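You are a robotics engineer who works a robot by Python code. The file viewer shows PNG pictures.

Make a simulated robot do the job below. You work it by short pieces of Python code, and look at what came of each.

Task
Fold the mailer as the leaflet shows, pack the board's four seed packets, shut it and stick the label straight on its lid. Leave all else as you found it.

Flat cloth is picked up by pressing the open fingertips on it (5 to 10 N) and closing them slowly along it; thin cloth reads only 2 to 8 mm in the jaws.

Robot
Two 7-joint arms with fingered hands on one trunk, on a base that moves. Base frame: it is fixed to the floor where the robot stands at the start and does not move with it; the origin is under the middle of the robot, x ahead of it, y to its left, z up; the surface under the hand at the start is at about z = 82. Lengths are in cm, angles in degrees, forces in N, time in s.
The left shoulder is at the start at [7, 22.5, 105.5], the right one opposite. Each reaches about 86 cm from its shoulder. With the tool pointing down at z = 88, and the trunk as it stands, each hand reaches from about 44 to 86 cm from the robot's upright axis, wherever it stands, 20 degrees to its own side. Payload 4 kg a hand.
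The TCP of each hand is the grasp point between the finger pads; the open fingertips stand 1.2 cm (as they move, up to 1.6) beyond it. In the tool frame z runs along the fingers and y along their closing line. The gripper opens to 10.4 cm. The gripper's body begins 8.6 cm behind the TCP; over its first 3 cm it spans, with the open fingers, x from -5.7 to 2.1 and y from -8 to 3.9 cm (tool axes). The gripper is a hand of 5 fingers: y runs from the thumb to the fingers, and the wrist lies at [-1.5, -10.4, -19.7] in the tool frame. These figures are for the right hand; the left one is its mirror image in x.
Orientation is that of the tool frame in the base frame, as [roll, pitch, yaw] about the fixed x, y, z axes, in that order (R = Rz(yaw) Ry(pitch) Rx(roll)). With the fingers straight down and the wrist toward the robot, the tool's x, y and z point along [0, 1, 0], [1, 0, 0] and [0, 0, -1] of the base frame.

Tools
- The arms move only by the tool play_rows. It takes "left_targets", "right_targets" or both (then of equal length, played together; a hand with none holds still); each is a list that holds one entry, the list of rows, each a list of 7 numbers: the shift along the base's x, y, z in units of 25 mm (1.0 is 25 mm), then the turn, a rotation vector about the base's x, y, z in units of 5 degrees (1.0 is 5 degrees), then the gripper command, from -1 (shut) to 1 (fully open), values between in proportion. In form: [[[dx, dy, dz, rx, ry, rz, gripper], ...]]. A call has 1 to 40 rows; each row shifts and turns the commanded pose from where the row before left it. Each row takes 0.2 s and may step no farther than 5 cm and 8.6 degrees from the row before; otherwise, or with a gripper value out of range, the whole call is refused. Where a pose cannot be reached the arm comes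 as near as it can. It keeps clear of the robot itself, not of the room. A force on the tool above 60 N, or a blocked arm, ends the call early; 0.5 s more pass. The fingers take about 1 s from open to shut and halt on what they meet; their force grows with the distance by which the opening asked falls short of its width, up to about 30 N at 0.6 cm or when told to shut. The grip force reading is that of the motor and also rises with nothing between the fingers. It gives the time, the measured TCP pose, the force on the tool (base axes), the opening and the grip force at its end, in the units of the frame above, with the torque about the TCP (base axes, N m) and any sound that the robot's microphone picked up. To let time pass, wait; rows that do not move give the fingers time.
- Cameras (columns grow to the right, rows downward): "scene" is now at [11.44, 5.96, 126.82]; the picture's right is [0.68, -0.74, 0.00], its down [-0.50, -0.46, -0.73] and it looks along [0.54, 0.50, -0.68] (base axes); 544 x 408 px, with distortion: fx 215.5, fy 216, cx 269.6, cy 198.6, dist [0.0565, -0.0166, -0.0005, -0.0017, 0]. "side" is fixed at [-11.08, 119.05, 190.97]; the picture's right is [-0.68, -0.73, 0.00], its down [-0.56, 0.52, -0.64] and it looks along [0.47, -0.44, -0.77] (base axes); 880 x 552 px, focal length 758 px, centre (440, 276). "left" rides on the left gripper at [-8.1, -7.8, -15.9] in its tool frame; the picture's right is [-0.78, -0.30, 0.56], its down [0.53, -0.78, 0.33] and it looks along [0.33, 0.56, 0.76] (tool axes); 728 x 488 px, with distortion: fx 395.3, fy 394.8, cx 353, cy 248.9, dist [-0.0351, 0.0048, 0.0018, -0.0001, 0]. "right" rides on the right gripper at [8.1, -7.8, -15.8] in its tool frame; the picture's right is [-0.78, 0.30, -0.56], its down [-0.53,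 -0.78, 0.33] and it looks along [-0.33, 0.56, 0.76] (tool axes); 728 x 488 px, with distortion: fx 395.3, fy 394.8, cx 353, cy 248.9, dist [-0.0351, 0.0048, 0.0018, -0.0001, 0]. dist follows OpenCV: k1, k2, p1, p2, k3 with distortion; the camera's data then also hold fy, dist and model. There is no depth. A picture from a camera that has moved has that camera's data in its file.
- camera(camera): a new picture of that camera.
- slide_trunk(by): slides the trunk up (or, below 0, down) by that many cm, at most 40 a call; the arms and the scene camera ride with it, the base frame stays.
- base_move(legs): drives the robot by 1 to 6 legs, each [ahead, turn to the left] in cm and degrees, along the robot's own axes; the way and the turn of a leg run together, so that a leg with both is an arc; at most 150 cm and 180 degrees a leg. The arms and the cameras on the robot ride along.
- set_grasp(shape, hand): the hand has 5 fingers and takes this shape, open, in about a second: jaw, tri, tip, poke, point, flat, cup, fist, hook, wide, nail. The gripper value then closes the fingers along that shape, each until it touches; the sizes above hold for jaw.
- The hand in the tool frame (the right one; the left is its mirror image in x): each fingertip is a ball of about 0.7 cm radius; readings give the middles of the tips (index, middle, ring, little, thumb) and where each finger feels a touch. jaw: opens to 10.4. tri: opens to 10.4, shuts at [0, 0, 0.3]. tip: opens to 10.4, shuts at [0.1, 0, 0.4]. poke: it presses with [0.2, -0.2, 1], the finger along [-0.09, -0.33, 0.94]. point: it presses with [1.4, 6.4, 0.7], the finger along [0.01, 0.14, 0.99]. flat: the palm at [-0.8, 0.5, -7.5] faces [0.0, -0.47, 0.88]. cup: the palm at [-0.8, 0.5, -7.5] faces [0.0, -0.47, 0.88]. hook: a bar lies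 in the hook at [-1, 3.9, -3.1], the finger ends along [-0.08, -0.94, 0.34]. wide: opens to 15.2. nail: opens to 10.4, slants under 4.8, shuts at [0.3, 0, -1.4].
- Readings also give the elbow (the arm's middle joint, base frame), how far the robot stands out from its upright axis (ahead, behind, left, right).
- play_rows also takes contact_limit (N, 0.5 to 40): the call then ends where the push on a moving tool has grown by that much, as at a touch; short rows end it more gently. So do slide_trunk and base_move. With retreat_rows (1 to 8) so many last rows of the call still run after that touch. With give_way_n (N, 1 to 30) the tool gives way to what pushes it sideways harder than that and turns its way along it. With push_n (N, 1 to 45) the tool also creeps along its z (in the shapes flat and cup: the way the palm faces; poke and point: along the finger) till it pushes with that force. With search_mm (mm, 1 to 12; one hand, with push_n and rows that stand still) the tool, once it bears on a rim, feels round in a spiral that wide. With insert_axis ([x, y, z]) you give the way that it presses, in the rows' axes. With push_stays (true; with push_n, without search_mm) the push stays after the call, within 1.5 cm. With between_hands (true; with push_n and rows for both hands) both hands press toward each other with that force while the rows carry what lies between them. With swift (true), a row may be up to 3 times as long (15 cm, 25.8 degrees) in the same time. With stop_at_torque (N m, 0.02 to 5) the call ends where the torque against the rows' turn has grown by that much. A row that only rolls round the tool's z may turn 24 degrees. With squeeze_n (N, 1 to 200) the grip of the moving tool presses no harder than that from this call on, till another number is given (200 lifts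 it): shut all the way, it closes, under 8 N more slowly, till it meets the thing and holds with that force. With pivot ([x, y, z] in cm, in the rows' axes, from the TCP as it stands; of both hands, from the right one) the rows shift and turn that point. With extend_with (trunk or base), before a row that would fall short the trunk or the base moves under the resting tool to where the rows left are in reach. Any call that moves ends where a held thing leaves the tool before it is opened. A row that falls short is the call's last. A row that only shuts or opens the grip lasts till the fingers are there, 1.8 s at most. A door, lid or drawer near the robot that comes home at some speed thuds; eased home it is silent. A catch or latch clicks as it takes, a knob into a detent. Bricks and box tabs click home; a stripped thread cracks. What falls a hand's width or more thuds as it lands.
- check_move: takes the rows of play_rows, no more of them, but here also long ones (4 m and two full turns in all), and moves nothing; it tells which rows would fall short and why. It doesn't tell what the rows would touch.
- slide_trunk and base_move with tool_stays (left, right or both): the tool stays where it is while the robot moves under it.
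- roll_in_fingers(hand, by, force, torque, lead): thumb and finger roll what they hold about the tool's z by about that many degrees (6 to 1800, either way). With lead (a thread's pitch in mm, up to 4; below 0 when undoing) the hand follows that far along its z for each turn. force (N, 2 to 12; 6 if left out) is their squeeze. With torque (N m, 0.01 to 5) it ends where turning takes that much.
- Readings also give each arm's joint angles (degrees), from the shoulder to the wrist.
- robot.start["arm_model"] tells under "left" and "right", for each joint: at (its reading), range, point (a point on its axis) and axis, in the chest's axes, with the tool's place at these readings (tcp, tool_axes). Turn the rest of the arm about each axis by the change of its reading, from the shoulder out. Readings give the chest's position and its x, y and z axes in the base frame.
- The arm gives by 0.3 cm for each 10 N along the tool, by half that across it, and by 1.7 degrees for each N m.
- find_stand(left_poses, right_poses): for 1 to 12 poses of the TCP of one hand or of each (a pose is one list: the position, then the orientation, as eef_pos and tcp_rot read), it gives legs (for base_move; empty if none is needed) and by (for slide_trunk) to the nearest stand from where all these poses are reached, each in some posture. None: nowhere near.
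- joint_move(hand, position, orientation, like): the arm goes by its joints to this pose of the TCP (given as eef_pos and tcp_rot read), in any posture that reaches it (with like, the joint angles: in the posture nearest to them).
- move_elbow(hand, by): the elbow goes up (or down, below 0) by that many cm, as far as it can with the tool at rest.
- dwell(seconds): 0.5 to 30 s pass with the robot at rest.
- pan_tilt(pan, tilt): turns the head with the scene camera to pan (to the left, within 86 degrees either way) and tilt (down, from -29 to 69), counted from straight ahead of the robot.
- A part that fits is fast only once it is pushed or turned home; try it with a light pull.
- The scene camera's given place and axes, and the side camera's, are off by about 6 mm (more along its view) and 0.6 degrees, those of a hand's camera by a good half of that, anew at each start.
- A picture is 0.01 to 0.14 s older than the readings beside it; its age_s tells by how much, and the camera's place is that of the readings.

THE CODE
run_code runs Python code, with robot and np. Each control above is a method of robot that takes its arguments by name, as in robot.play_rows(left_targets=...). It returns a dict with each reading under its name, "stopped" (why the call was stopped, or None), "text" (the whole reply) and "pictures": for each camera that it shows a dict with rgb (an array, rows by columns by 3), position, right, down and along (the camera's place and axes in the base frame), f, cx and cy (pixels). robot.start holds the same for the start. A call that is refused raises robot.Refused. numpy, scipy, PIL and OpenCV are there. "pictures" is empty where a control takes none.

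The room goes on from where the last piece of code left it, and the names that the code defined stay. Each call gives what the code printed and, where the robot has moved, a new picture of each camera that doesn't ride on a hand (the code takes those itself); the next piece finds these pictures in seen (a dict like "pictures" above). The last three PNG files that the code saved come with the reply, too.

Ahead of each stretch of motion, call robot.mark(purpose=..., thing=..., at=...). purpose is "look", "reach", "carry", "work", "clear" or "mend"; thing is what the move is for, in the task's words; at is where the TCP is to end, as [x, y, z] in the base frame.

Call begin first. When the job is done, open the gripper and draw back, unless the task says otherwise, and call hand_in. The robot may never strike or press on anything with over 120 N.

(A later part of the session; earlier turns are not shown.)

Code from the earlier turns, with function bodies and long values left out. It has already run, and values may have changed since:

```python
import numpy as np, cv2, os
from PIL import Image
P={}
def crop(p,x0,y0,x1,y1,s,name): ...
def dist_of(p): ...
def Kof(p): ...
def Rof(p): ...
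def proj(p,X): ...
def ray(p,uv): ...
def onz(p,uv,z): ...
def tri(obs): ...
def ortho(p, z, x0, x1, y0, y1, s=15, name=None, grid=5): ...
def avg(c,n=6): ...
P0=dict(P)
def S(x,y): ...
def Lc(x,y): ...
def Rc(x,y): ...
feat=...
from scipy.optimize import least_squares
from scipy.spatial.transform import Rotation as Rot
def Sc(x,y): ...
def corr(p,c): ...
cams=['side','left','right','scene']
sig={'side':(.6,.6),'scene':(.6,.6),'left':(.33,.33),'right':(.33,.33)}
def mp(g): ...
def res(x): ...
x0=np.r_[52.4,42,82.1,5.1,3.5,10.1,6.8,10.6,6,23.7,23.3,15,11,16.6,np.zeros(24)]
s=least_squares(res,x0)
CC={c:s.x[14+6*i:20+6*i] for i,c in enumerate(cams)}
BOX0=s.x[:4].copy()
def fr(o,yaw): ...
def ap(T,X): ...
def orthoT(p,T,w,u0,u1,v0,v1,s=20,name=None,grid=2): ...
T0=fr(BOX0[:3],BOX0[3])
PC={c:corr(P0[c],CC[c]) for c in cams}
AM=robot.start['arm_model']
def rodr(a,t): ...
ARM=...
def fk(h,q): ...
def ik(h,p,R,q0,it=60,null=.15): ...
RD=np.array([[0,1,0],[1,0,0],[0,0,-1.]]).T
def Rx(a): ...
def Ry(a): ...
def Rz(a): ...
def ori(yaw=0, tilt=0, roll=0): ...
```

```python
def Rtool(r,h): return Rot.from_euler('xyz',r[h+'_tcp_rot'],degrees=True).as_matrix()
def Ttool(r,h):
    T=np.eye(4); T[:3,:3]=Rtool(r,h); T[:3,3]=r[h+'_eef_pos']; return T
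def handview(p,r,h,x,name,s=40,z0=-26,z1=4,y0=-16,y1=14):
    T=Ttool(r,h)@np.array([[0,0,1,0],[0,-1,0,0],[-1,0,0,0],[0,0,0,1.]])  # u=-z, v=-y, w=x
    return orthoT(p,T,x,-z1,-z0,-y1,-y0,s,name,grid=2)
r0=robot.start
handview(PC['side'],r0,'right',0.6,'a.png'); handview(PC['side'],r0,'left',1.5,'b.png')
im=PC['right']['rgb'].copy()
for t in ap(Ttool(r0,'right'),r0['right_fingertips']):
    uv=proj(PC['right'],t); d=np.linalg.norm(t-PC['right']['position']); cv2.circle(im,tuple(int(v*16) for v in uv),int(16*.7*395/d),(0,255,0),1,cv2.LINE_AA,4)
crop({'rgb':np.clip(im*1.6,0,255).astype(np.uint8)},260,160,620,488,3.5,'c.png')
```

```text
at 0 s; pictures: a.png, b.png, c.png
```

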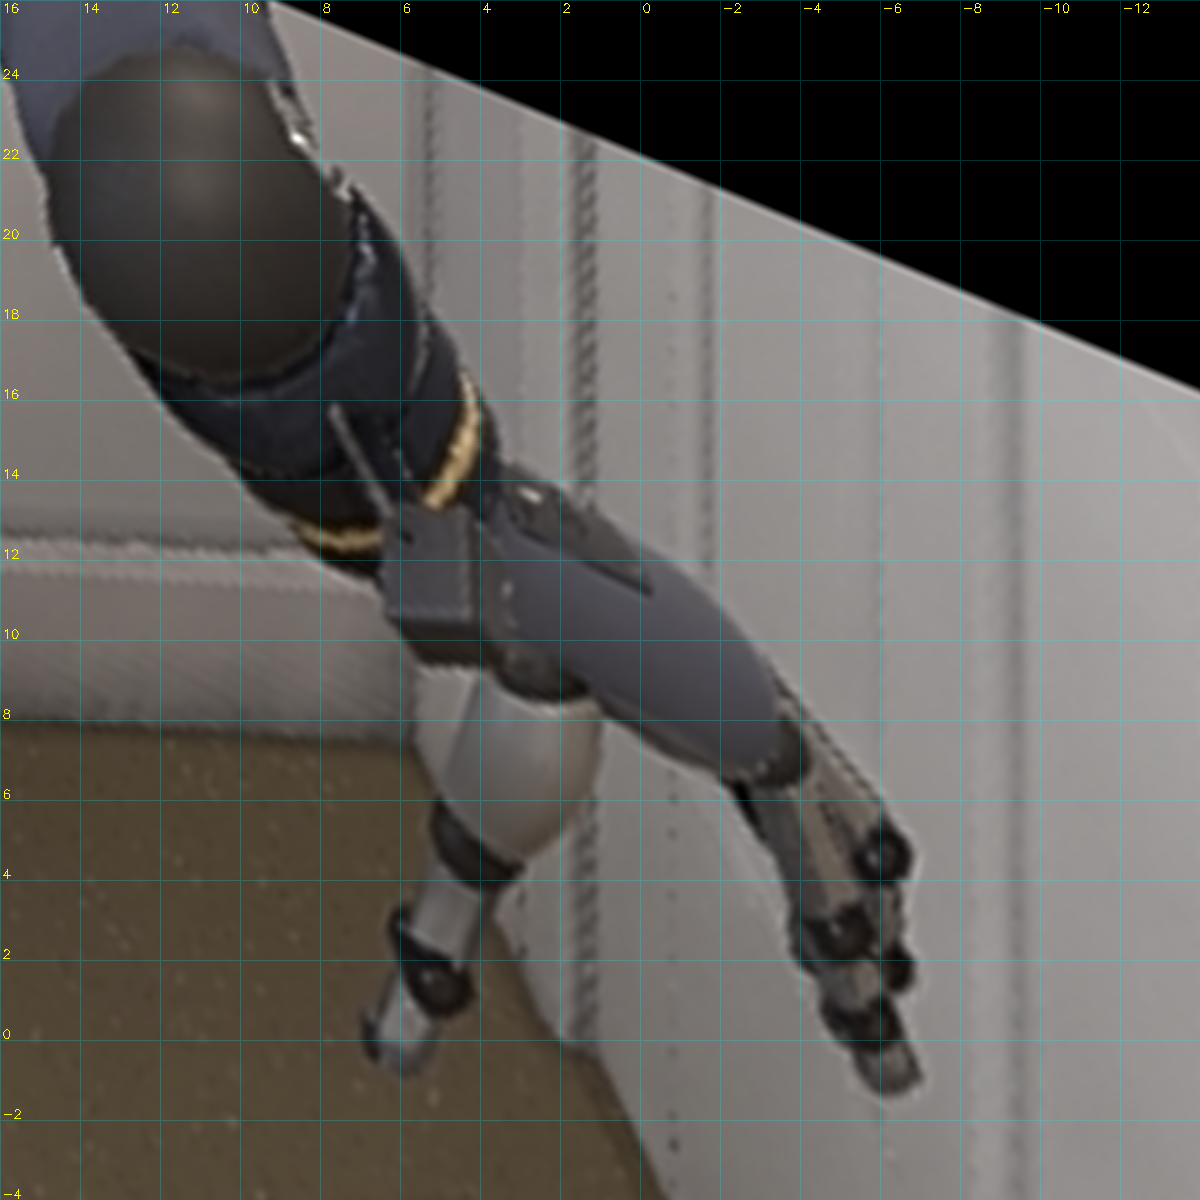

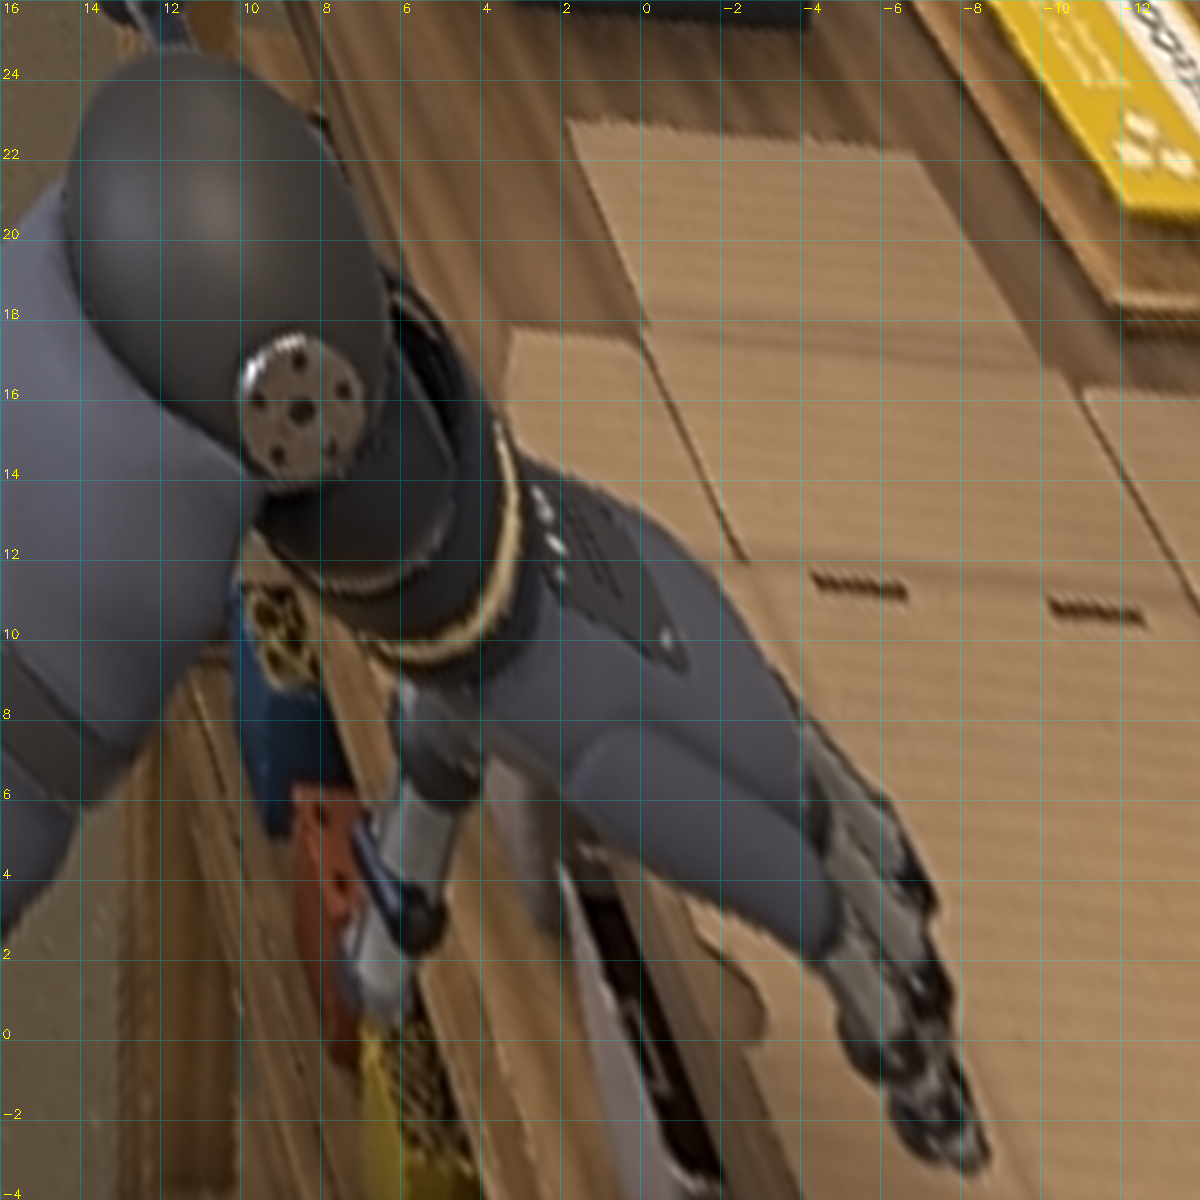

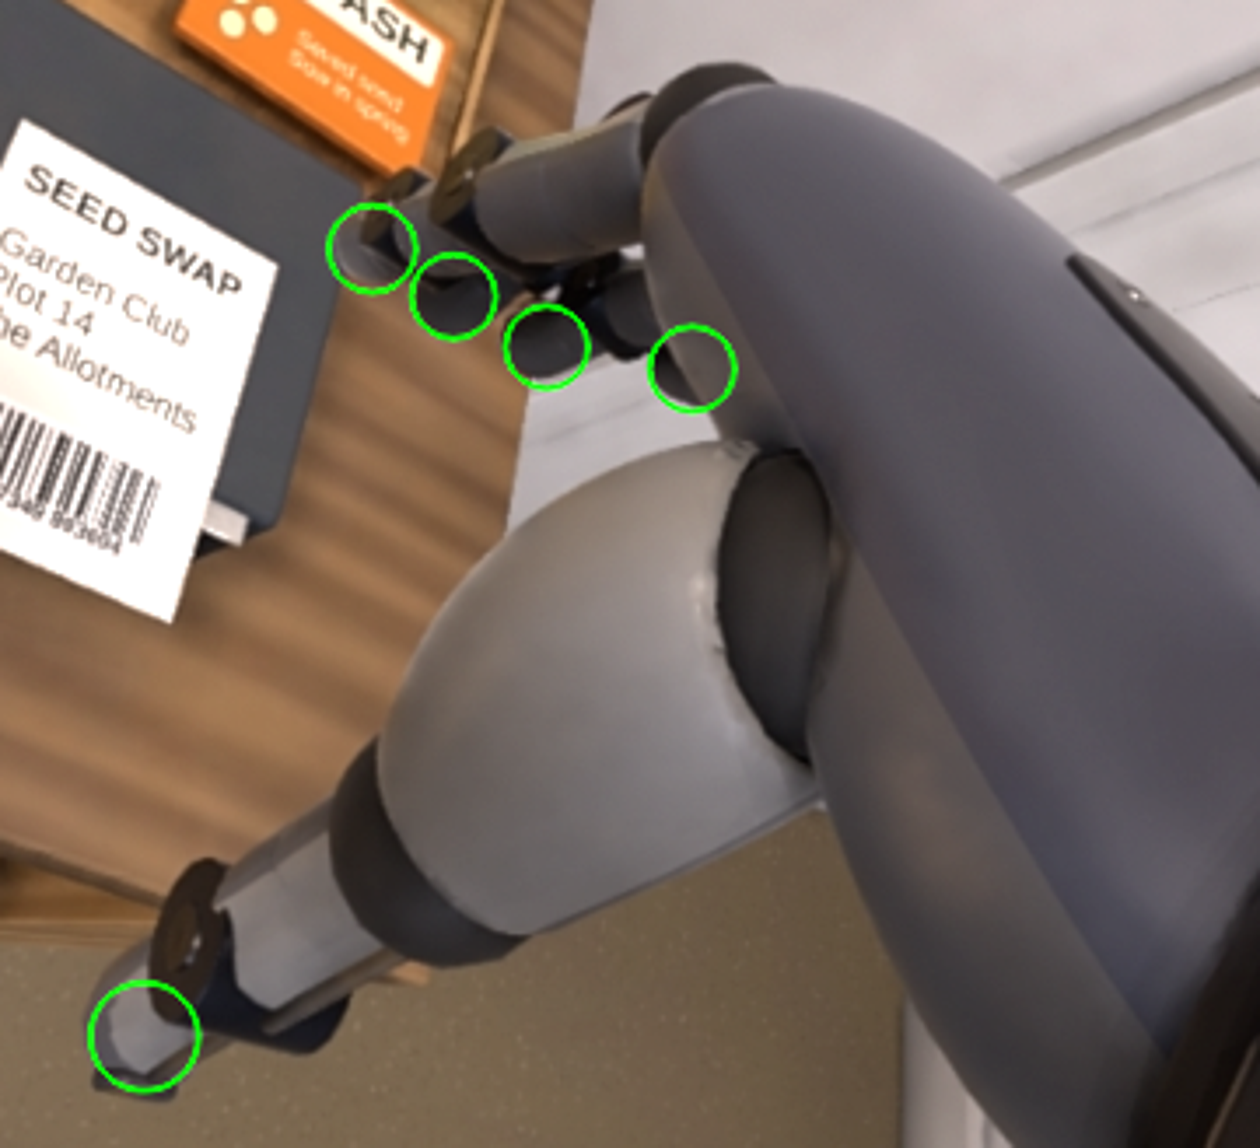

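```python
rs=np.random.RandomState(0)
def mir(h,v):
    v=np.array(v,float); 
    if h=='left': v[...,0]*=-1
    return v
def sols(h,p,R,n=14):
    out=[]
    for i in range(n):
        m=ARM[h]['rng']; q0=m[:,0]+(m[:,1]-m[:,0])*(.2+.6*rs.rand(7))
        q,e,pts=ik(h,p,R,q0,it=90)
        if e<.3:
            marg=np.min(np.minimum(q-m[:,0],m[:,1]-q))
            if not any(np.abs(q-o[0]).max()<25 for o in out): out.append((q,marg,pts[3]))
    return sorted(out,key=lambda o:-o[1])
FT=np.array([-1.1,10.5,-3.5])
tests=[('left','hold0',(0,4,.9),ori(-30,-32),FT),('left','hold1',(-9.6,4,.9),ori(-30,-32),FT),
('right','fw0',(-21,-4,-1),ori(25,15),FT),('right','fw1',(-13,-4,4),ori(25,0),FT),
('right','dust0',(8,-14,.5),ori(60,5),(0,-2.5,-1.4)),('right','dust1',(8,-10,3.5),ori(90,0),(0,0,-1.4)),('right','dust2',(-11,-10,9),Ry(-70)@ori(90,0),(0,0,-1.4))]
for U,tr in((-60,15),(-60,27)):
    print('stand',U,tr)
    for h,nm,pt,R,tip in tests:
        p=np.array(pt)-R@mir(h,tip)+np.array([-U,0,81.9-105.5-tr])
        print(' ',nm,[(o[0].round().astype(int).tolist(),int(o[1]),o[2].round().astype(int).tolist()) for o in sols(h,p,R,8)[:2]])
```

```text
stand -60 15
  hold0 [([69, 26, -83, 88, 69, -83, 31], 32, [36, 35, -11]), ([83, 25, -102, 88, -99, 70, -145], 26, [37, 35, -4])]
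  hold1 [([83, 31, -105, 109, -106, 71, -128], 34, [36, 38, -4]), ([60, 32, -78, 109, 61, -91, 44], 24, [32, 38, -14])]
  fw0 [([-29, 24, -34, 127, -18, -41, 25], 16, [-6, -35, -28]), ([169, 140, 124, 127, -29, -50, 54], 1, [3, -42, -26])]
  fw1 [([11, 33, -49, 132, 10, -81, 36], 11, [14, -39, -28])]
  dust0 [([70, 21, -89, 43, -62, 43, 122], 40, [37, -32, -11]), ([54, 14, -38, 43, 72, -60, -56], 36, [34, -29, -18])]
  dust1 []
  dust2 [([33, 54, -71, 124, -21, -29, -4], 19, [19, -48, -17]), ([13, 46, -47, 124, 1, -27, -37], 19, [14, -45, -23])]
stand -60 27
  hold0 [([47, 18, -66, 74, 48, -81, 19], 34, [31, 31, -21])]
  hold1 [([47, 29, -80, 97, 49, -79, 37], 35, [29, 37, -20])]
  fw0 [([-8, 34, -61, 102, -46, -36, 74], 41, [4, -40, -28]), ([-23, 24, -40, 102, -36, -25, 48], 41, [-3, -35, -29])]
  fw1 [([-2, 27, -44, 114, 1, -59, 28], 29, [7, -36, -30])]
  dust0 []
  dust1 []
  dust2 [([12, 42, -57, 104, -46, -13, 5], 39, [13, -43, -25]), ([3, 37, -44, 104, -13, -9, -35], 39, [10, -41, -27])]
at 0 s; pictures: none, as the robot has not moved
```

```python
LOG=[]
def show(r,keys=('eef_pos','tcp_rot','ft_force','finger_gap','joint angles'),hands=('left','right')):
    global last
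    last=r; LOG.append(r['text'])
    print('t',r['t'],'stopped:',r['stopped'])
    for h in hands: print(' ',h,{k:r.get(h+'_'+k) for k in keys})
    ex=[l for l in r['text'].split('\n') if not any(l.startswith(s) for s in('left_eef','right_eef','left_tcp','right_tcp','left_ft','right_ft','left_torque','right_torque','left_finger','right_finger','left_grip','right_grip','left_shape','right_shape','left_joint','right_joint','left_elbow','right_elbow','t:','trunk','robot x','stands','chest','head'))]
    if ex: print('  >>',' | '.join(ex))
    return r
robot.mark(purpose='reach',thing='mailer',at=[52.2,45.9,86])
r=show(robot.slide_trunk(by=17))
r=show(robot.set_grasp(shape='flat',hand='left'),('fingertips','finger_gap'),('left',))
r=show(robot.set_grasp(shape='flat',hand='right'),('fingertips','finger_gap'),('right',))
print(r['text'])
p=robot.camera(camera='right')['pictures']['right']; Image.fromarray(p['rgb']).save('a.png')
ps=corr(robot.camera(camera='side')['pictures']['side'],CC['side'])
handview(ps,r,'left',1,'b.png');
```

```text
t 2.7 stopped: None
  left {'eef_pos': [31.37, 48.81, 111.18], 'tcp_rot': [180.0, 0.0, 90.1], 'ft_force': [0.3, 0.0, -1.1], 'finger_gap': 10.38, 'joint angles': [-26.6, 57.3, 72.0, 127.0, 81.6, -102.0, 5.7]}
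  right {'eef_pos': [43.6, 6.78, 118.5], 'tcp_rot': [-180.0, 0.0, 90.0], 'ft_force': [-1.1, -1.2, -0.5], 'finger_gap': 10.38, 'joint angles': [117.4, 9.0, -86.3, 107.2, -98.4, 94.9, -82.5]}
t 3.6 stopped: None
  left {'fingertips': [[-1.05, 9.31, -2.11], [1.19, 10.16, -1.46], [3.19, 9.44, -2.03], [5.26, 7.1, -3.06], [-4.75, 5.26, -4.45]], 'finger_gap': 0.03}
t 4.5 stopped: None
  right {'fingertips': [[1.08, 9.35, -2.13], [-1.19, 10.2, -1.51], [-3.23, 9.4, -2.14], [-5.37, 7.0, -2.93], [4.79, 5.19, -4.52]], 'finger_gap': 0.0}
t: 4.5
left_eef_pos: [31.48, 48.82, 111.24]
left_tcp_rot: [180.0, 0.0, 90.1]
left_ft_force: [0.3, 0.3, -0.4]
left_torque: [0.01, 0.01, -0.02]
left_finger_gap: 0.03
left_grip_force: 0.2
left_shape: flat
left_fingertips: [[-1.1, 9.27, -1.98], [1.01, 10.56, -1.86], [3.26, 9.76, -2.33], [5.47, 7.28, -3.31], [-4.02, 5.77, -4.69]]
left_joint angles: [-26.6, 57.4, 72.1, 126.9, 81.6, -102.0, 5.7]
left_elbow: [0.34, 51.26, 107.57]
right_eef_pos: [43.59, 6.79, 118.65]
right_tcp_rot: [-180.0, 0.0, 90.0]
right_ft_force: [-0.6, -0.5, 0.0]
right_torque: [-0.01, 0.02, 0.01]
right_finger_gap: 0.0
right_grip_force: 0.1
right_shape: flat
right_fingertips: [[1.08, 9.35, -2.13], [-1.19, 10.2, -1.51], [-3.23, 9.4, -2.14], [-5.37, 7.0, -2.93], [4.79, 5.19, -4.52]]
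right_joint angles: [117.4, 8.9, -86.3, 107.0, -98.4, 94.9, -82.6]
right_elbow: [35.89, -25.66, 137.65]
trunk travel left (down, up): [-72.0, 22.0]
robot x, y, heading: [0.19, -0.13, -0.2]
stands out: [54.8, 27.0, 58.1, 31.3]
chest position: [-0.04, 0.12, 122.43]
chest axes: [[1.0, 0.0, -0.0001], [0.0, 1.0, -0.0003], [0.0001, 0.0003, 1.0]]
head pan, tilt: [42.6, 42.7]
at 4 s; pictures: scene, side, a.png, b.png
```

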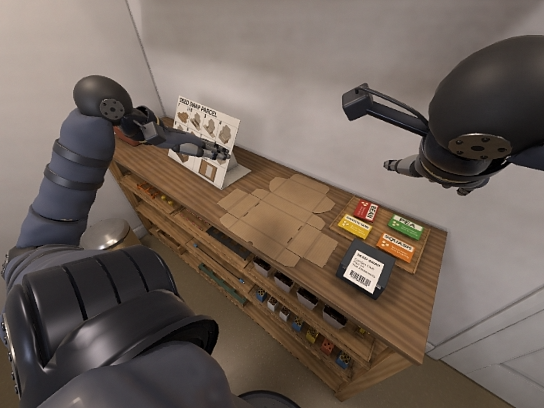

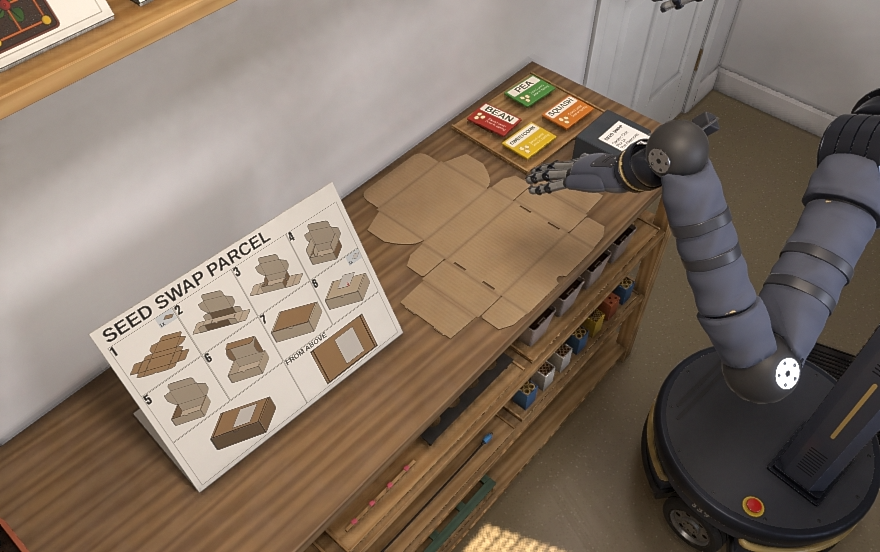

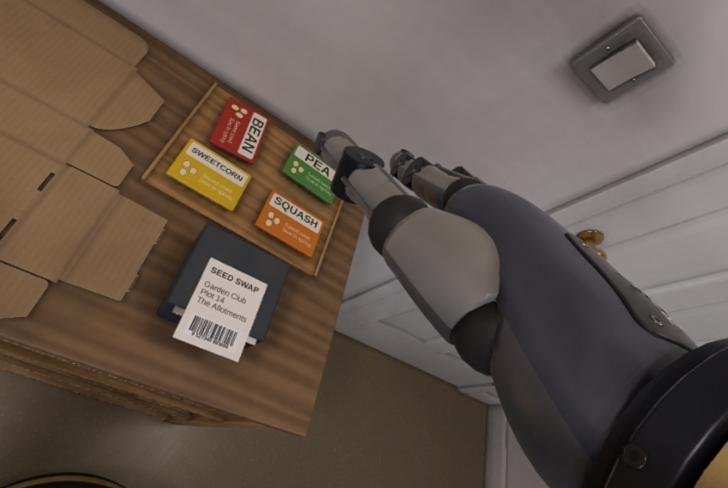

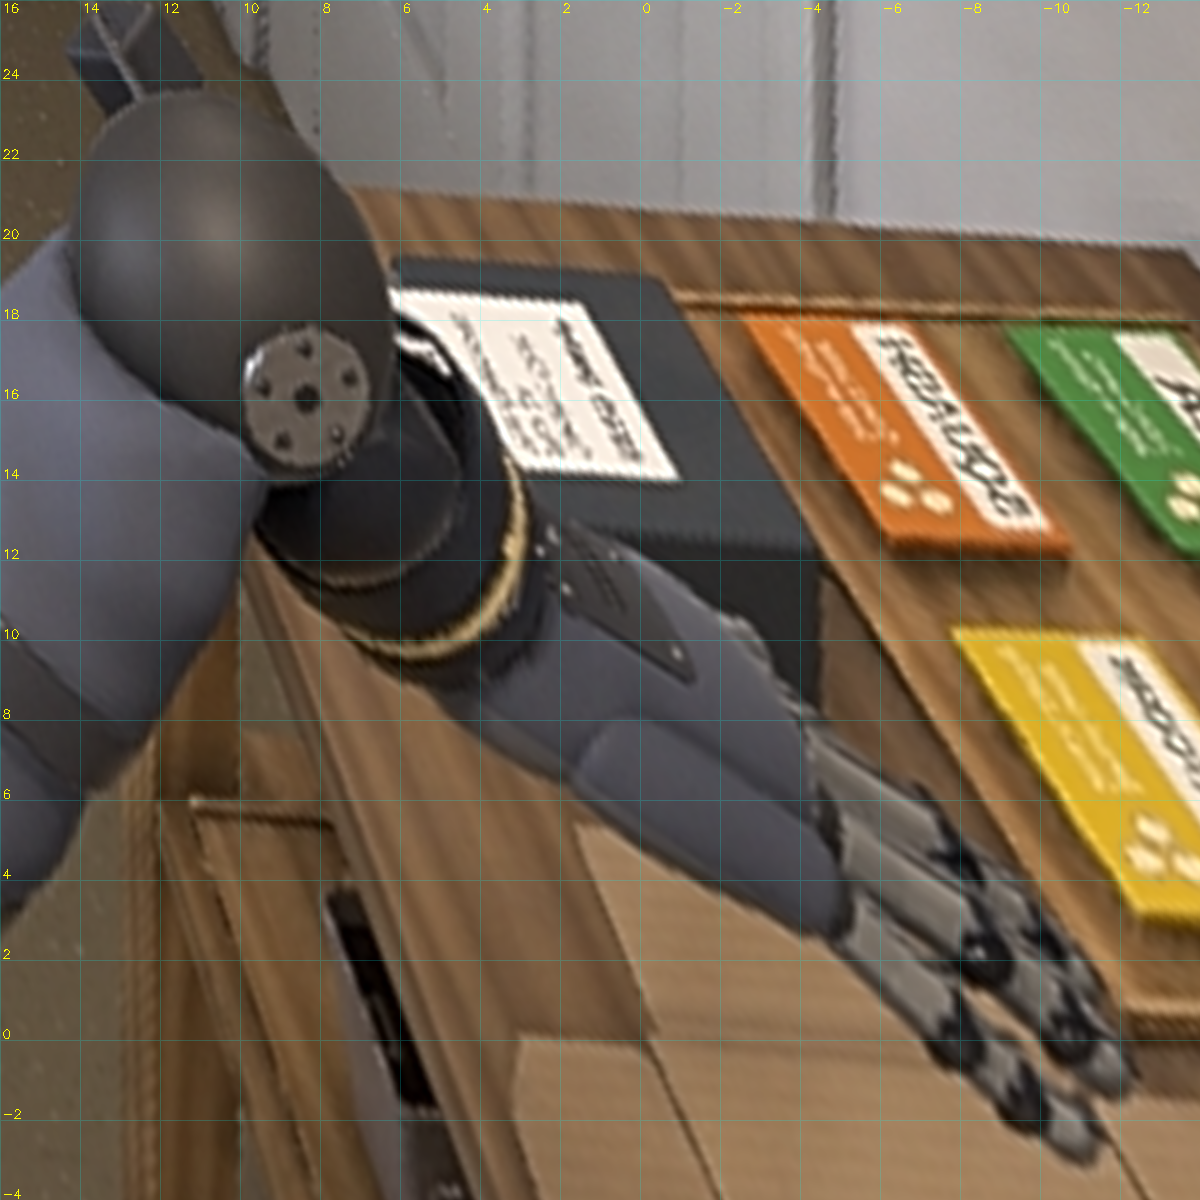

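```python
from scipy.spatial.transform import Slerp
TIPS={'flat':np.array([[1.1,9.27,-1.98],[-1.01,10.56,-1.86],[-3.26,9.76,-2.33],[-5.47,7.28,-3.31],[4.02,5.77,-4.69]]),
 'jaw':np.array([[0.6,5.8,0.3],[-1.1,5.9,0.4],[-2.8,6,0],[-4.3,5.7,-1.9],[0,-5.95,0.2]]),
 'jawshut':np.array([[0.6,0.7,0.4],[-1.1,0.7,0.4],[-2.7,0.8,0],[-4.2,1,-1.2],[0,-0.8,0.3]])}
MCP=np.array([[0.9,2.7,-7.0],[-1.1,3.3,-7.3],[-3.0,2.9,-7.4],[-4.7,2.0,-7.4],[0.5,-2.5,-9.]]); FL=[8.3,9.1,8.6,6.8,10.2]
def seg(a,b,r0,r1,n):
    t=np.linspace(0,1,n)[:,None]; return np.hstack([np.array(a)*(1-t)+np.array(b)*t,r0*(1-t)+r1*t])
def hand_sph(h,tips):
    S_=[];N=[]
    for i in range(5):
        a=MCP[i]; b=np.array(tips[i],float); d=b-a; c=np.linalg.norm(d); bul=np.sqrt(max(FL[i]**2-c*c,0))*.40
        n=np.array([0,d[2],-d[1]]) if i<4 else np.array([0,-d[2],d[1]]); n=n/np.linalg.norm(n)
        t=np.linspace(0,1,14)[:,None]; pts=a+d*t+n*bul*4*t*(1-t)
        rr=np.interp(t[:,0],[0,.5,.8,1],[1.15,.95,.85,.7]) if i<4 else np.interp(t[:,0],[0,.25,.5,.8,1],[1.6,1.9,1.2,.9,.72])
        S_.append(np.c_[pts,rr]); N+=[['index','middle','ring','little','thumb'][i]]*14
    for i in range(4):
        S_.append(seg([-1.5+(MCP[i][0]+1.9)*.6,-3.5,-11.8],MCP[i],2.1,1.3,7)); N+=['palm']*7
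    S_.append(seg([-1.5,-6.5,-14.5],[-1.5,-10.4,-19.7],3.6,4.1,4)); N+=['wrist']*4
    S_.append(seg([3,-8,-16],[8.5,-8.5,-16.8],1,2.3,4)); N+=['cam']*4
    S_=np.vstack(S_)
    if h=='left': S_[:,0]*=-1
    return S_,np.array(N)
def Tm(R=np.eye(3),p=(0,0,0)):
    T=np.eye(4); T[:3,:3]=R; T[:3,3]=p; return T
def hinge(pt,ax,a):
    R=rodr(np.array(ax,float),np.radians(a)); pt=np.array(pt,float); return Tm(R,pt-R@pt)
def sym(pl): return pl+[(u,-v) for u,v in pl[::-1]]
POLY={'base':sym([(-6.68,10.8),(6.68,10.8)]),'front':sym([(-13,10.55),(-6.68,10.55)]),'back':sym([(6.68,10.55),(12.98,10.55)]),
 'lid':sym([(12.98,9.75),(25.95,9.75)]),'tuck':sym([(25.95,9.3),(30.2,9.3),(31.3,8.8),(31.9,7.5)])}
for s,n in((1,'L'),(-1,'R')):
    e=[(6.95,10.52),(12.8,10.52),(12.55,14.25),(11.18,16.75),(7.3,16.75),(6.95,16.4)]
    POLY['earB'+n]=[(u,s*v) for u,v in e]; POLY['earF'+n]=[(-u,s*v) for u,v in e]
    POLY['side'+n]=[(-6.8,s*10.8),(6.8,s*10.8),(6.8,s*17.2),(-6.8,s*17.2)]
    POLY['top'+n]=[(-6.45,s*17.2),(6.45,s*17.2),(6.45,s*17.85),(-6.45,s*17.85)]
    POLY['inner'+n]=[(-6.45,s*17.85),(6.45,s*17.85),(6.05,s*23.95),(-6.05,s*23.95)]
    POLY['dust'+n]=[(u,s*v) for u,v in [(13.2,9.75),(25.35,9.75),(23.4,15.15),(18.8,15.15),(15.2,13.05),(13.7,11.5)]]
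POLY={k:np.array(v,float) for k,v in POLY.items()}
def boxT(A):
    g=lambda k:A.get(k,0.); w=-.08; T={'base':np.eye(4)}
    T['front']=hinge((-6.68,0,w),(0,1,0),g('front')); T['back']=hinge((6.68,0,w),(0,-1,0),g('back'))
    T['lid']=T['back']@hinge((12.98,0,w),(0,-1,0),g('lid')); T['tuck']=T['lid']@hinge((25.95,0,w),(0,-1,0),g('tuck'))
    for s,n in((1,'L'),(-1,'R')):
        T['earF'+n]=T['front']@hinge((0,s*10.52,w),(s,0,0),g('earF'+n)); T['earB'+n]=T['back']@hinge((0,s*10.52,w),(s,0,0),g('earB'+n))
        T['side'+n]=hinge((0,s*10.8,w),(s,0,0),g('side'+n)); T['top'+n]=T['side'+n]@hinge((0,s*17.2,w),(s,0,0),g('top'+n)); T['inner'+n]=T['top'+n]@hinge((0,s*17.85,w),(s,0,0),g('inner'+n))
        T['dust'+n]=T['lid']@hinge((0,s*9.75,w),(s,0,0),g('dust'+n))
    return T
def pdist(X,poly):
    a=poly; b=np.roll(poly,-1,0); d=b-a; q=X[:,None,:2]-a[None]
    t=np.clip((q*d).sum(-1)/(d*d).sum(-1),0,1); e=np.linalg.norm(q-t[...,None]*d,axis=-1).min(1)
    cr=d[None,:,0]*q[...,1]-d[None,:,1]*q[...,0]; ins=(cr>=0).all(1)|(cr<=0).all(1)
    e[ins]=0; return np.hypot(e,X[:,2]+.08)-.08
def world_sph(h,tips,p,R):
    S_,N=hand_sph(h,tips); return np.c_[S_[:,:3]@R.T+p,S_[:,3]],N
def clear(W,N,A,lim=1.0,skip=()):
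    out={}
    for k,T in boxT(A).items():
        if k in skip: continue
        d=pdist(ap(np.linalg.inv(T),W[:,:3]),POLY[k])-W[:,3]; i=d.argmin()
        if d[i]<lim: out[k]=(round(float(d[i]),2),str(N[i]))
    return out
def hh(W1,N1,W2,N2):
    D=np.linalg.norm(W1[:,None,:3]-W2[None,:,:3],axis=-1)-W1[:,None,3]-W2[None,:,3]; i,j=np.unravel_index(D.argmin(),D.shape); return round(float(D[i,j]),1),str(N1[i]),str(N2[j])
def overlay(p,TB,A,name=None,s=3,box=None,only=None,pts=None,gain=1.,lines=True):
    segs=[]
    for k,T in boxT(A).items():
        if only and k not in only: continue
        segs.append(proj(p,ap(TB@T,np.c_[POLY[k],np.zeros(len(POLY[k]))])))
    if box is None:
        al=np.vstack(segs); al=al[(al>-5e3).all(1)]; H,W=p['rgb'].shape[:2]
        box=(max(0,int(al[:,0].min())-15),max(0,int(al[:,1].min())-15),min(W,int(al[:,0].max())+15),min(H,int(al[:,1].max())+15))
        s=min(6,1300/(box[2]-box[0]),1100/(box[3]-box[1]))
    x0,y0,x1,y1=box
    im=cv2.resize(np.clip(p['rgb'][y0:y1,x0:x1]*gain,0,255).astype(np.uint8),None,fx=s,fy=s,interpolation=cv2.INTER_CUBIC)
    f=lambda q:(((q-[x0,y0]+.5)*s-.5)*16).astype(np.int32)
    if lines:
        for q in segs:
            if (q>-5e3).all(): cv2.polylines(im,[f(q)],True,(0,255,255),1,cv2.LINE_AA,4)
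    if pts is not None:
        for q in proj(p,pts):
            if (q>-5e3).all(): cv2.circle(im,tuple(f(q).tolist()),48,(255,0,255),1,cv2.LINE_AA,4)
    if name: Image.fromarray(im).save(name)
    return box,round(s,3)
def cam(c,n=1):
    return corr(avg(c,n) if n>1 else robot.camera(camera=c)['pictures'][c],CC[c])
def tcp_for(h,tip,pt,R): return np.array(pt,float)-R@mir(h,tip)
# holder / folder test, box frame
MT=TIPS['flat'][1]
Rh=ori(-30,-28); ph=tcp_for('left',MT,(0.5,4.5,.7),Rh); Wh,Nh=world_sph('left',TIPS['flat'],ph,Rh)
print(ap(Tm(Rh,ph),mir('left',TIPS['flat'])).round(1))
for A in({'front':90},{'front':125},{'front':135},{'front':90,'back':110},{'front':90,'back':120}): print(A,clear(Wh,Nh,A,2))
def fw_pose(a,R,v=-4.5,r=4.9):
    Tf=boxT({'front':a})['front']; pt=ap(Tf,(-6.68-r,v,-.16-.7)); n=Tf[:3,2]
    p=tcp_for('right',MT,pt,R)
    for i in range(12):
        W,N=world_sph('right',TIPS['flat'],p,R); X=ap(np.linalg.inv(Tf),W[:,:3]); ok=(X[:,0]>-13.05)&(np.abs(X[:,1])<16)
        d=(X[ok,2]+W[ok,3]+.16).max(); p=p-n*d
        if abs(d)<.01: break
    return p
for a,t in((0,24),(30,24),(60,20),(90,14),(110,10),(125,8)):
    R=ori(35,t); p=fw_pose(a,R); W,N=world_sph('right',TIPS['flat'],p,R)
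    q,e,pts=ik('right',p+np.array([55-9.5,0,82-122.5]),R,[0,30,-50,115,-10,-50,30],90)
    print(a,ap(Tm(R,p),MT).round(1),clear(W,N,{'front':a}),hh(W,N,Wh,Nh),q.round(),round(e,2),pts[3].round(),pts[5].round())
print([(o[0].round(),o[2].round()) for o in sols('left',ph+np.array([55,0,82-122.5]),Rh)])
```

```text
[[-1.5  3.2  1.4]
 [ 0.5  4.5  0.7]
 [ 1.2  6.7  1.5]
 [ 0.8  9.5  3.5]
 [-4.5  1.6  5.4]]
{'front': 90} {'base': (0.0, 'middle'), 'front': (0.23, 'thumb')}
{'front': 125} {'base': (0.0, 'middle'), 'front': (-0.56, 'index')}
{'front': 135} {'base': (0.0, 'middle'), 'front': (-0.85, 'index')}
{'front': 90, 'back': 110} {'base': (0.0, 'middle'), 'front': (0.23, 'thumb')}
{'front': 90, 'back': 120} {'base': (0.0, 'middle'), 'front': (0.23, 'thumb'), 'lid': (0.11, 'palm'), 'tuck': (-1.69, 'wrist'), 'dustL': (0.19, 'palm')}
0 [-11.6  -4.5  -1.8] {'front': (-0.22, 'ring'), 'earFR': (0.27, 'little')} (10.4, 'middle', 'thumb') [-25.  45. -49. 121. -55. -25.  71.] 0.0 [ -2. -45. -23.] [ 13. -20. -35.]
30 [-11.5  -4.5   1.4] {'front': (0.0, 'ring'), 'earFR': (0.5, 'little')} (8.7, 'middle', 'thumb') [-19.  51. -56. 127. -51. -32.  72.] 0.0 [  1. -47. -21.] [ 13. -20. -31.]
60 [-10.3  -4.5   3.5] {'front': (0.0, 'ring'), 'earFR': (0.79, 'little')} (7.2, 'middle', 'thumb') [-13.  54. -59. 134. -35. -40.  61.] 0.0 [  3. -48. -21.] [ 14. -20. -27.]
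90 [-8.  -4.5  4.8] {'front': (-0.0, 'ring'), 'earFR': (0.93, 'little')} (5.6, 'middle', 'thumb') [ -6.  53. -57. 140. -15. -50.  48.] 0.0 [  6. -48. -21.] [ 18. -19. -23.]
110 [-6.1 -4.5  4.9] {'front': (0.0, 'ring')} (4.9, 'middle', 'thumb') [ -1.  51. -55. 140.  -3. -56.  41.] 0.0 [  8. -47. -22.] [ 20. -19. -22.]
125 [-4.7 -4.5  4.5] {'front': (0.0, 'ring')} (4.3, 'index', 'thumb') [  3.  49. -54. 139.   3. -59.  39.] 0.0 [  9. -47. -23.] [ 22. -18. -21.]
[(array([ 63.,  31., -80., 100.,  61., -82.,  38.]), array([ 33.,  38., -13.]))]
at 4 s; pictures: none, as the robot has not moved
```

```python
def eul(R): return Rot.from_matrix(R).as_euler('xyz',degrees=True).tolist()
Rr=ori(35,24); pr=tcp_for('right',MT,(37,-6,92),Rr)
Rh=ori(-12,-36); pl=tcp_for('left',MT,(56,4.5,99),Rh)
ch=np.array([0,0,122.45])
qr,e,pts=ik('right',pr-ch,Rr,[-10,45,-50,125,-40,-35,60],90); print(qr.round(),e,pts[3].round(),pts[5].round())
ql,e,pts=ik('left',pl-ch,Rh,[63,31,-80,100,61,-82,38],90); print(ql.round(),e,pts[3].round(),pts[5].round())
print(hh(*world_sph('right',TIPS['flat'],pr,Rr),*world_sph('left',TIPS['flat'],pl,Rh)))
robot.mark(purpose='reach',thing='mailer',at=pr.round(1).tolist())
r=show(robot.joint_move(hand='right',position=pr.tolist(),orientation=eul(Rr),like=qr.tolist()),('eef_pos','tcp_rot','joint angles','elbow'))
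if not r['stopped']:
    robot.mark(purpose='reach',thing='mailer',at=pl.round(1).tolist())
    r=show(robot.joint_move(hand='left',position=pl.tolist(),orientation=eul(Rh),like=ql.tolist()),('eef_pos','tcp_rot','joint angles','elbow'))
print(r['stands out'],r['chest position'])
```

```text
[ -8.  61. -58. 143. -33. -42.  64.] 3.290051907680293e-14 [  5. -51. -18.] [ 16. -22. -23.]
[ 94.  26. -89.  96.  93. -91.  59.] 2.388754435666321e-14 [38. 35.  2.] [50.  6.  3.]
(19.4, 'middle', 'thumb')
t 9.2 stopped: None
  left {'eef_pos': [31.46, 48.8, 111.26], 'tcp_rot': [180.0, 0.0, 90.1], 'joint angles': [-26.6, 57.4, 72.0, 127.0, 81.6, -102.0, 5.7], 'elbow': [0.34, 51.26, 107.57]}
  right {'eef_pos': [29.18, -10.25, 85.96], 'tcp_rot': [155.8, 0.1, 125.1], 'joint angles': [-8.1, 61.0, -58.7, 142.6, -33.5, -41.7, 64.7], 'elbow': [5.82, -50.6, 104.95]}
t 14.3 stopped: None
  left {'eef_pos': [46.37, 5.58, 103.65], 'tcp_rot': [-144.1, -0.2, 78.1], 'joint angles': [92.4, 25.4, -87.2, 96.0, 91.5, -93.2, 58.8], 'elbow': [37.86, 35.03, 123.77]}
  right {'eef_pos': [29.14, -10.26, 86.11], 'tcp_rot': [155.8, 0.0, 125.0], 'joint angles': [-7.1, 61.3, -59.6, 142.8, -33.6, -42.1, 65.2], 'elbow': [5.8, -50.71, 105.14]}
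[57.1, 27.0, 41.2, 57.7] [-0.06, 0.09, 122.41]
at 14 s; pictures: scene, side
```

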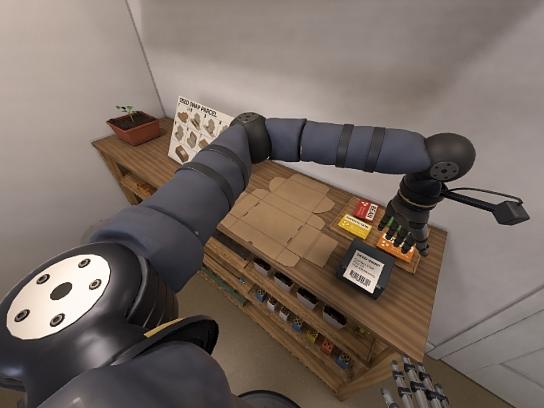

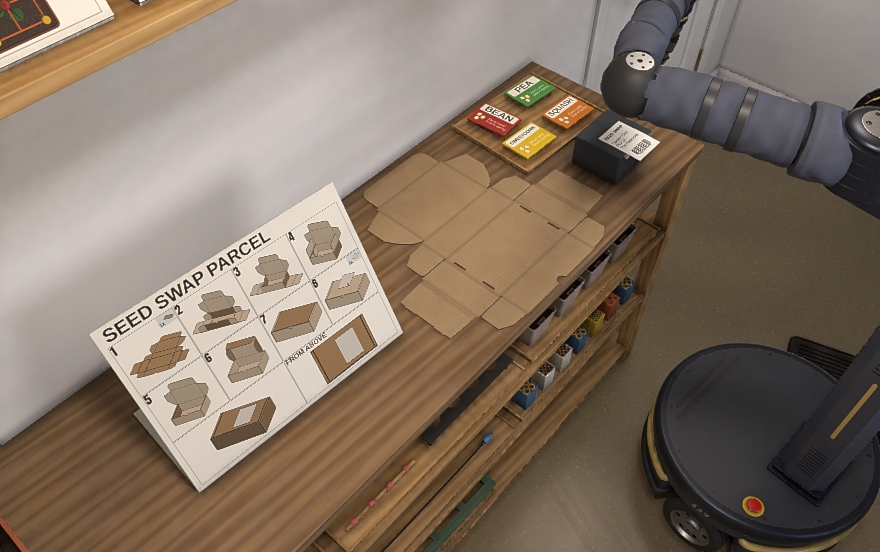

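```python
SIDE0=cam('side',4); SCENE0=cam('scene',3)
tgt=ap(T0,(-55,0,0))[:2]; cur=np.array(last['robot x, y, heading'])
d=tgt-cur[:2]; a1=np.degrees(np.arctan2(d[1],d[0]))-cur[2]; a2=BOX0[3]-cur[2]-a1
print(tgt,a1,np.linalg.norm(d),a2)
robot.mark(purpose='reach',thing='mailer',at=ap(T0,(-8.6,5.6,21.6)).round(1).tolist())
r=show(robot.base_move(legs=[[0,float(a1)],[float(np.linalg.norm(d)),0],[0,float(a2)]]))
print(r['robot x, y, heading'],r['chest position'],r['chest axes'])
r=show(robot.pan_tilt(pan=0,tilt=56),())
```

```text
[-2.18637607 36.70758985] 93.89101016891482 36.91415973978282 -88.21208166987982
t 24.5 stopped: None
  left {'eef_pos': [43.07, 47.46, 103.73], 'tcp_rot': [-144.0, -0.2, 84.4], 'ft_force': [0.4, 0.2, -0.2], 'finger_gap': 0.03, 'joint angles': [92.2, 25.4, -87.1, 96.0, 91.4, -93.3, 58.8]}
  right {'eef_pos': [27.63, 29.73, 85.92], 'tcp_rot': [155.9, 0.1, 131.5], 'ft_force': [0.3, 0.6, -0.4], 'finger_gap': 0.0, 'joint angles': [-7.1, 61.3, -59.5, 142.7, -33.6, -42.0, 65.3]}
[-2.82, 36.75, 6.4] [-2.46, 36.68, 122.37] [[0.9937, 0.1122, -0.0003], [-0.1122, 0.9937, -0.0003], [0.0003, 0.0004, 1.0]]
t 26.0 stopped: None
  left {}
  right {}
at 26 s; pictures: scene, side
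```

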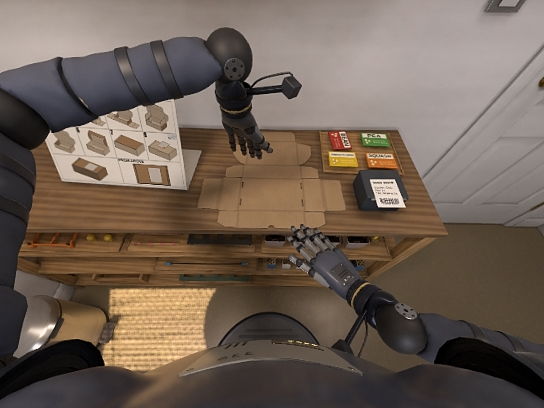

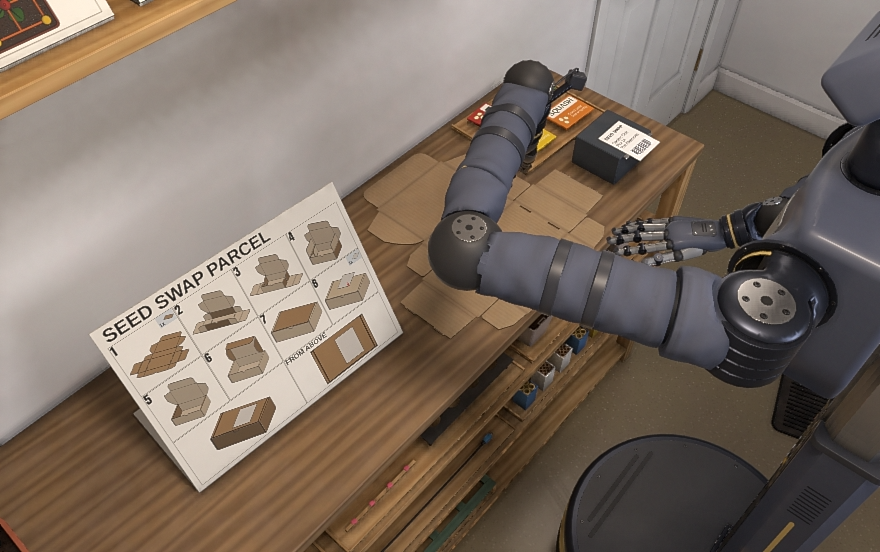

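```python
TB=T0.copy()
p=cam('scene',3); print(overlay(p,TB,{},'a.png'))
p=cam('left',3); print(overlay(p,TB,{},'b.png'))
p=cam('right',3); print(overlay(p,TB,{},'c.png'))
```

```text
((181, 115, 360, 243), 6)
((125, 0, 672, 342), 2.377)
((221, 37, 553, 421), 2.865)
at 26 s; pictures: a.png, b.png, c.png
```

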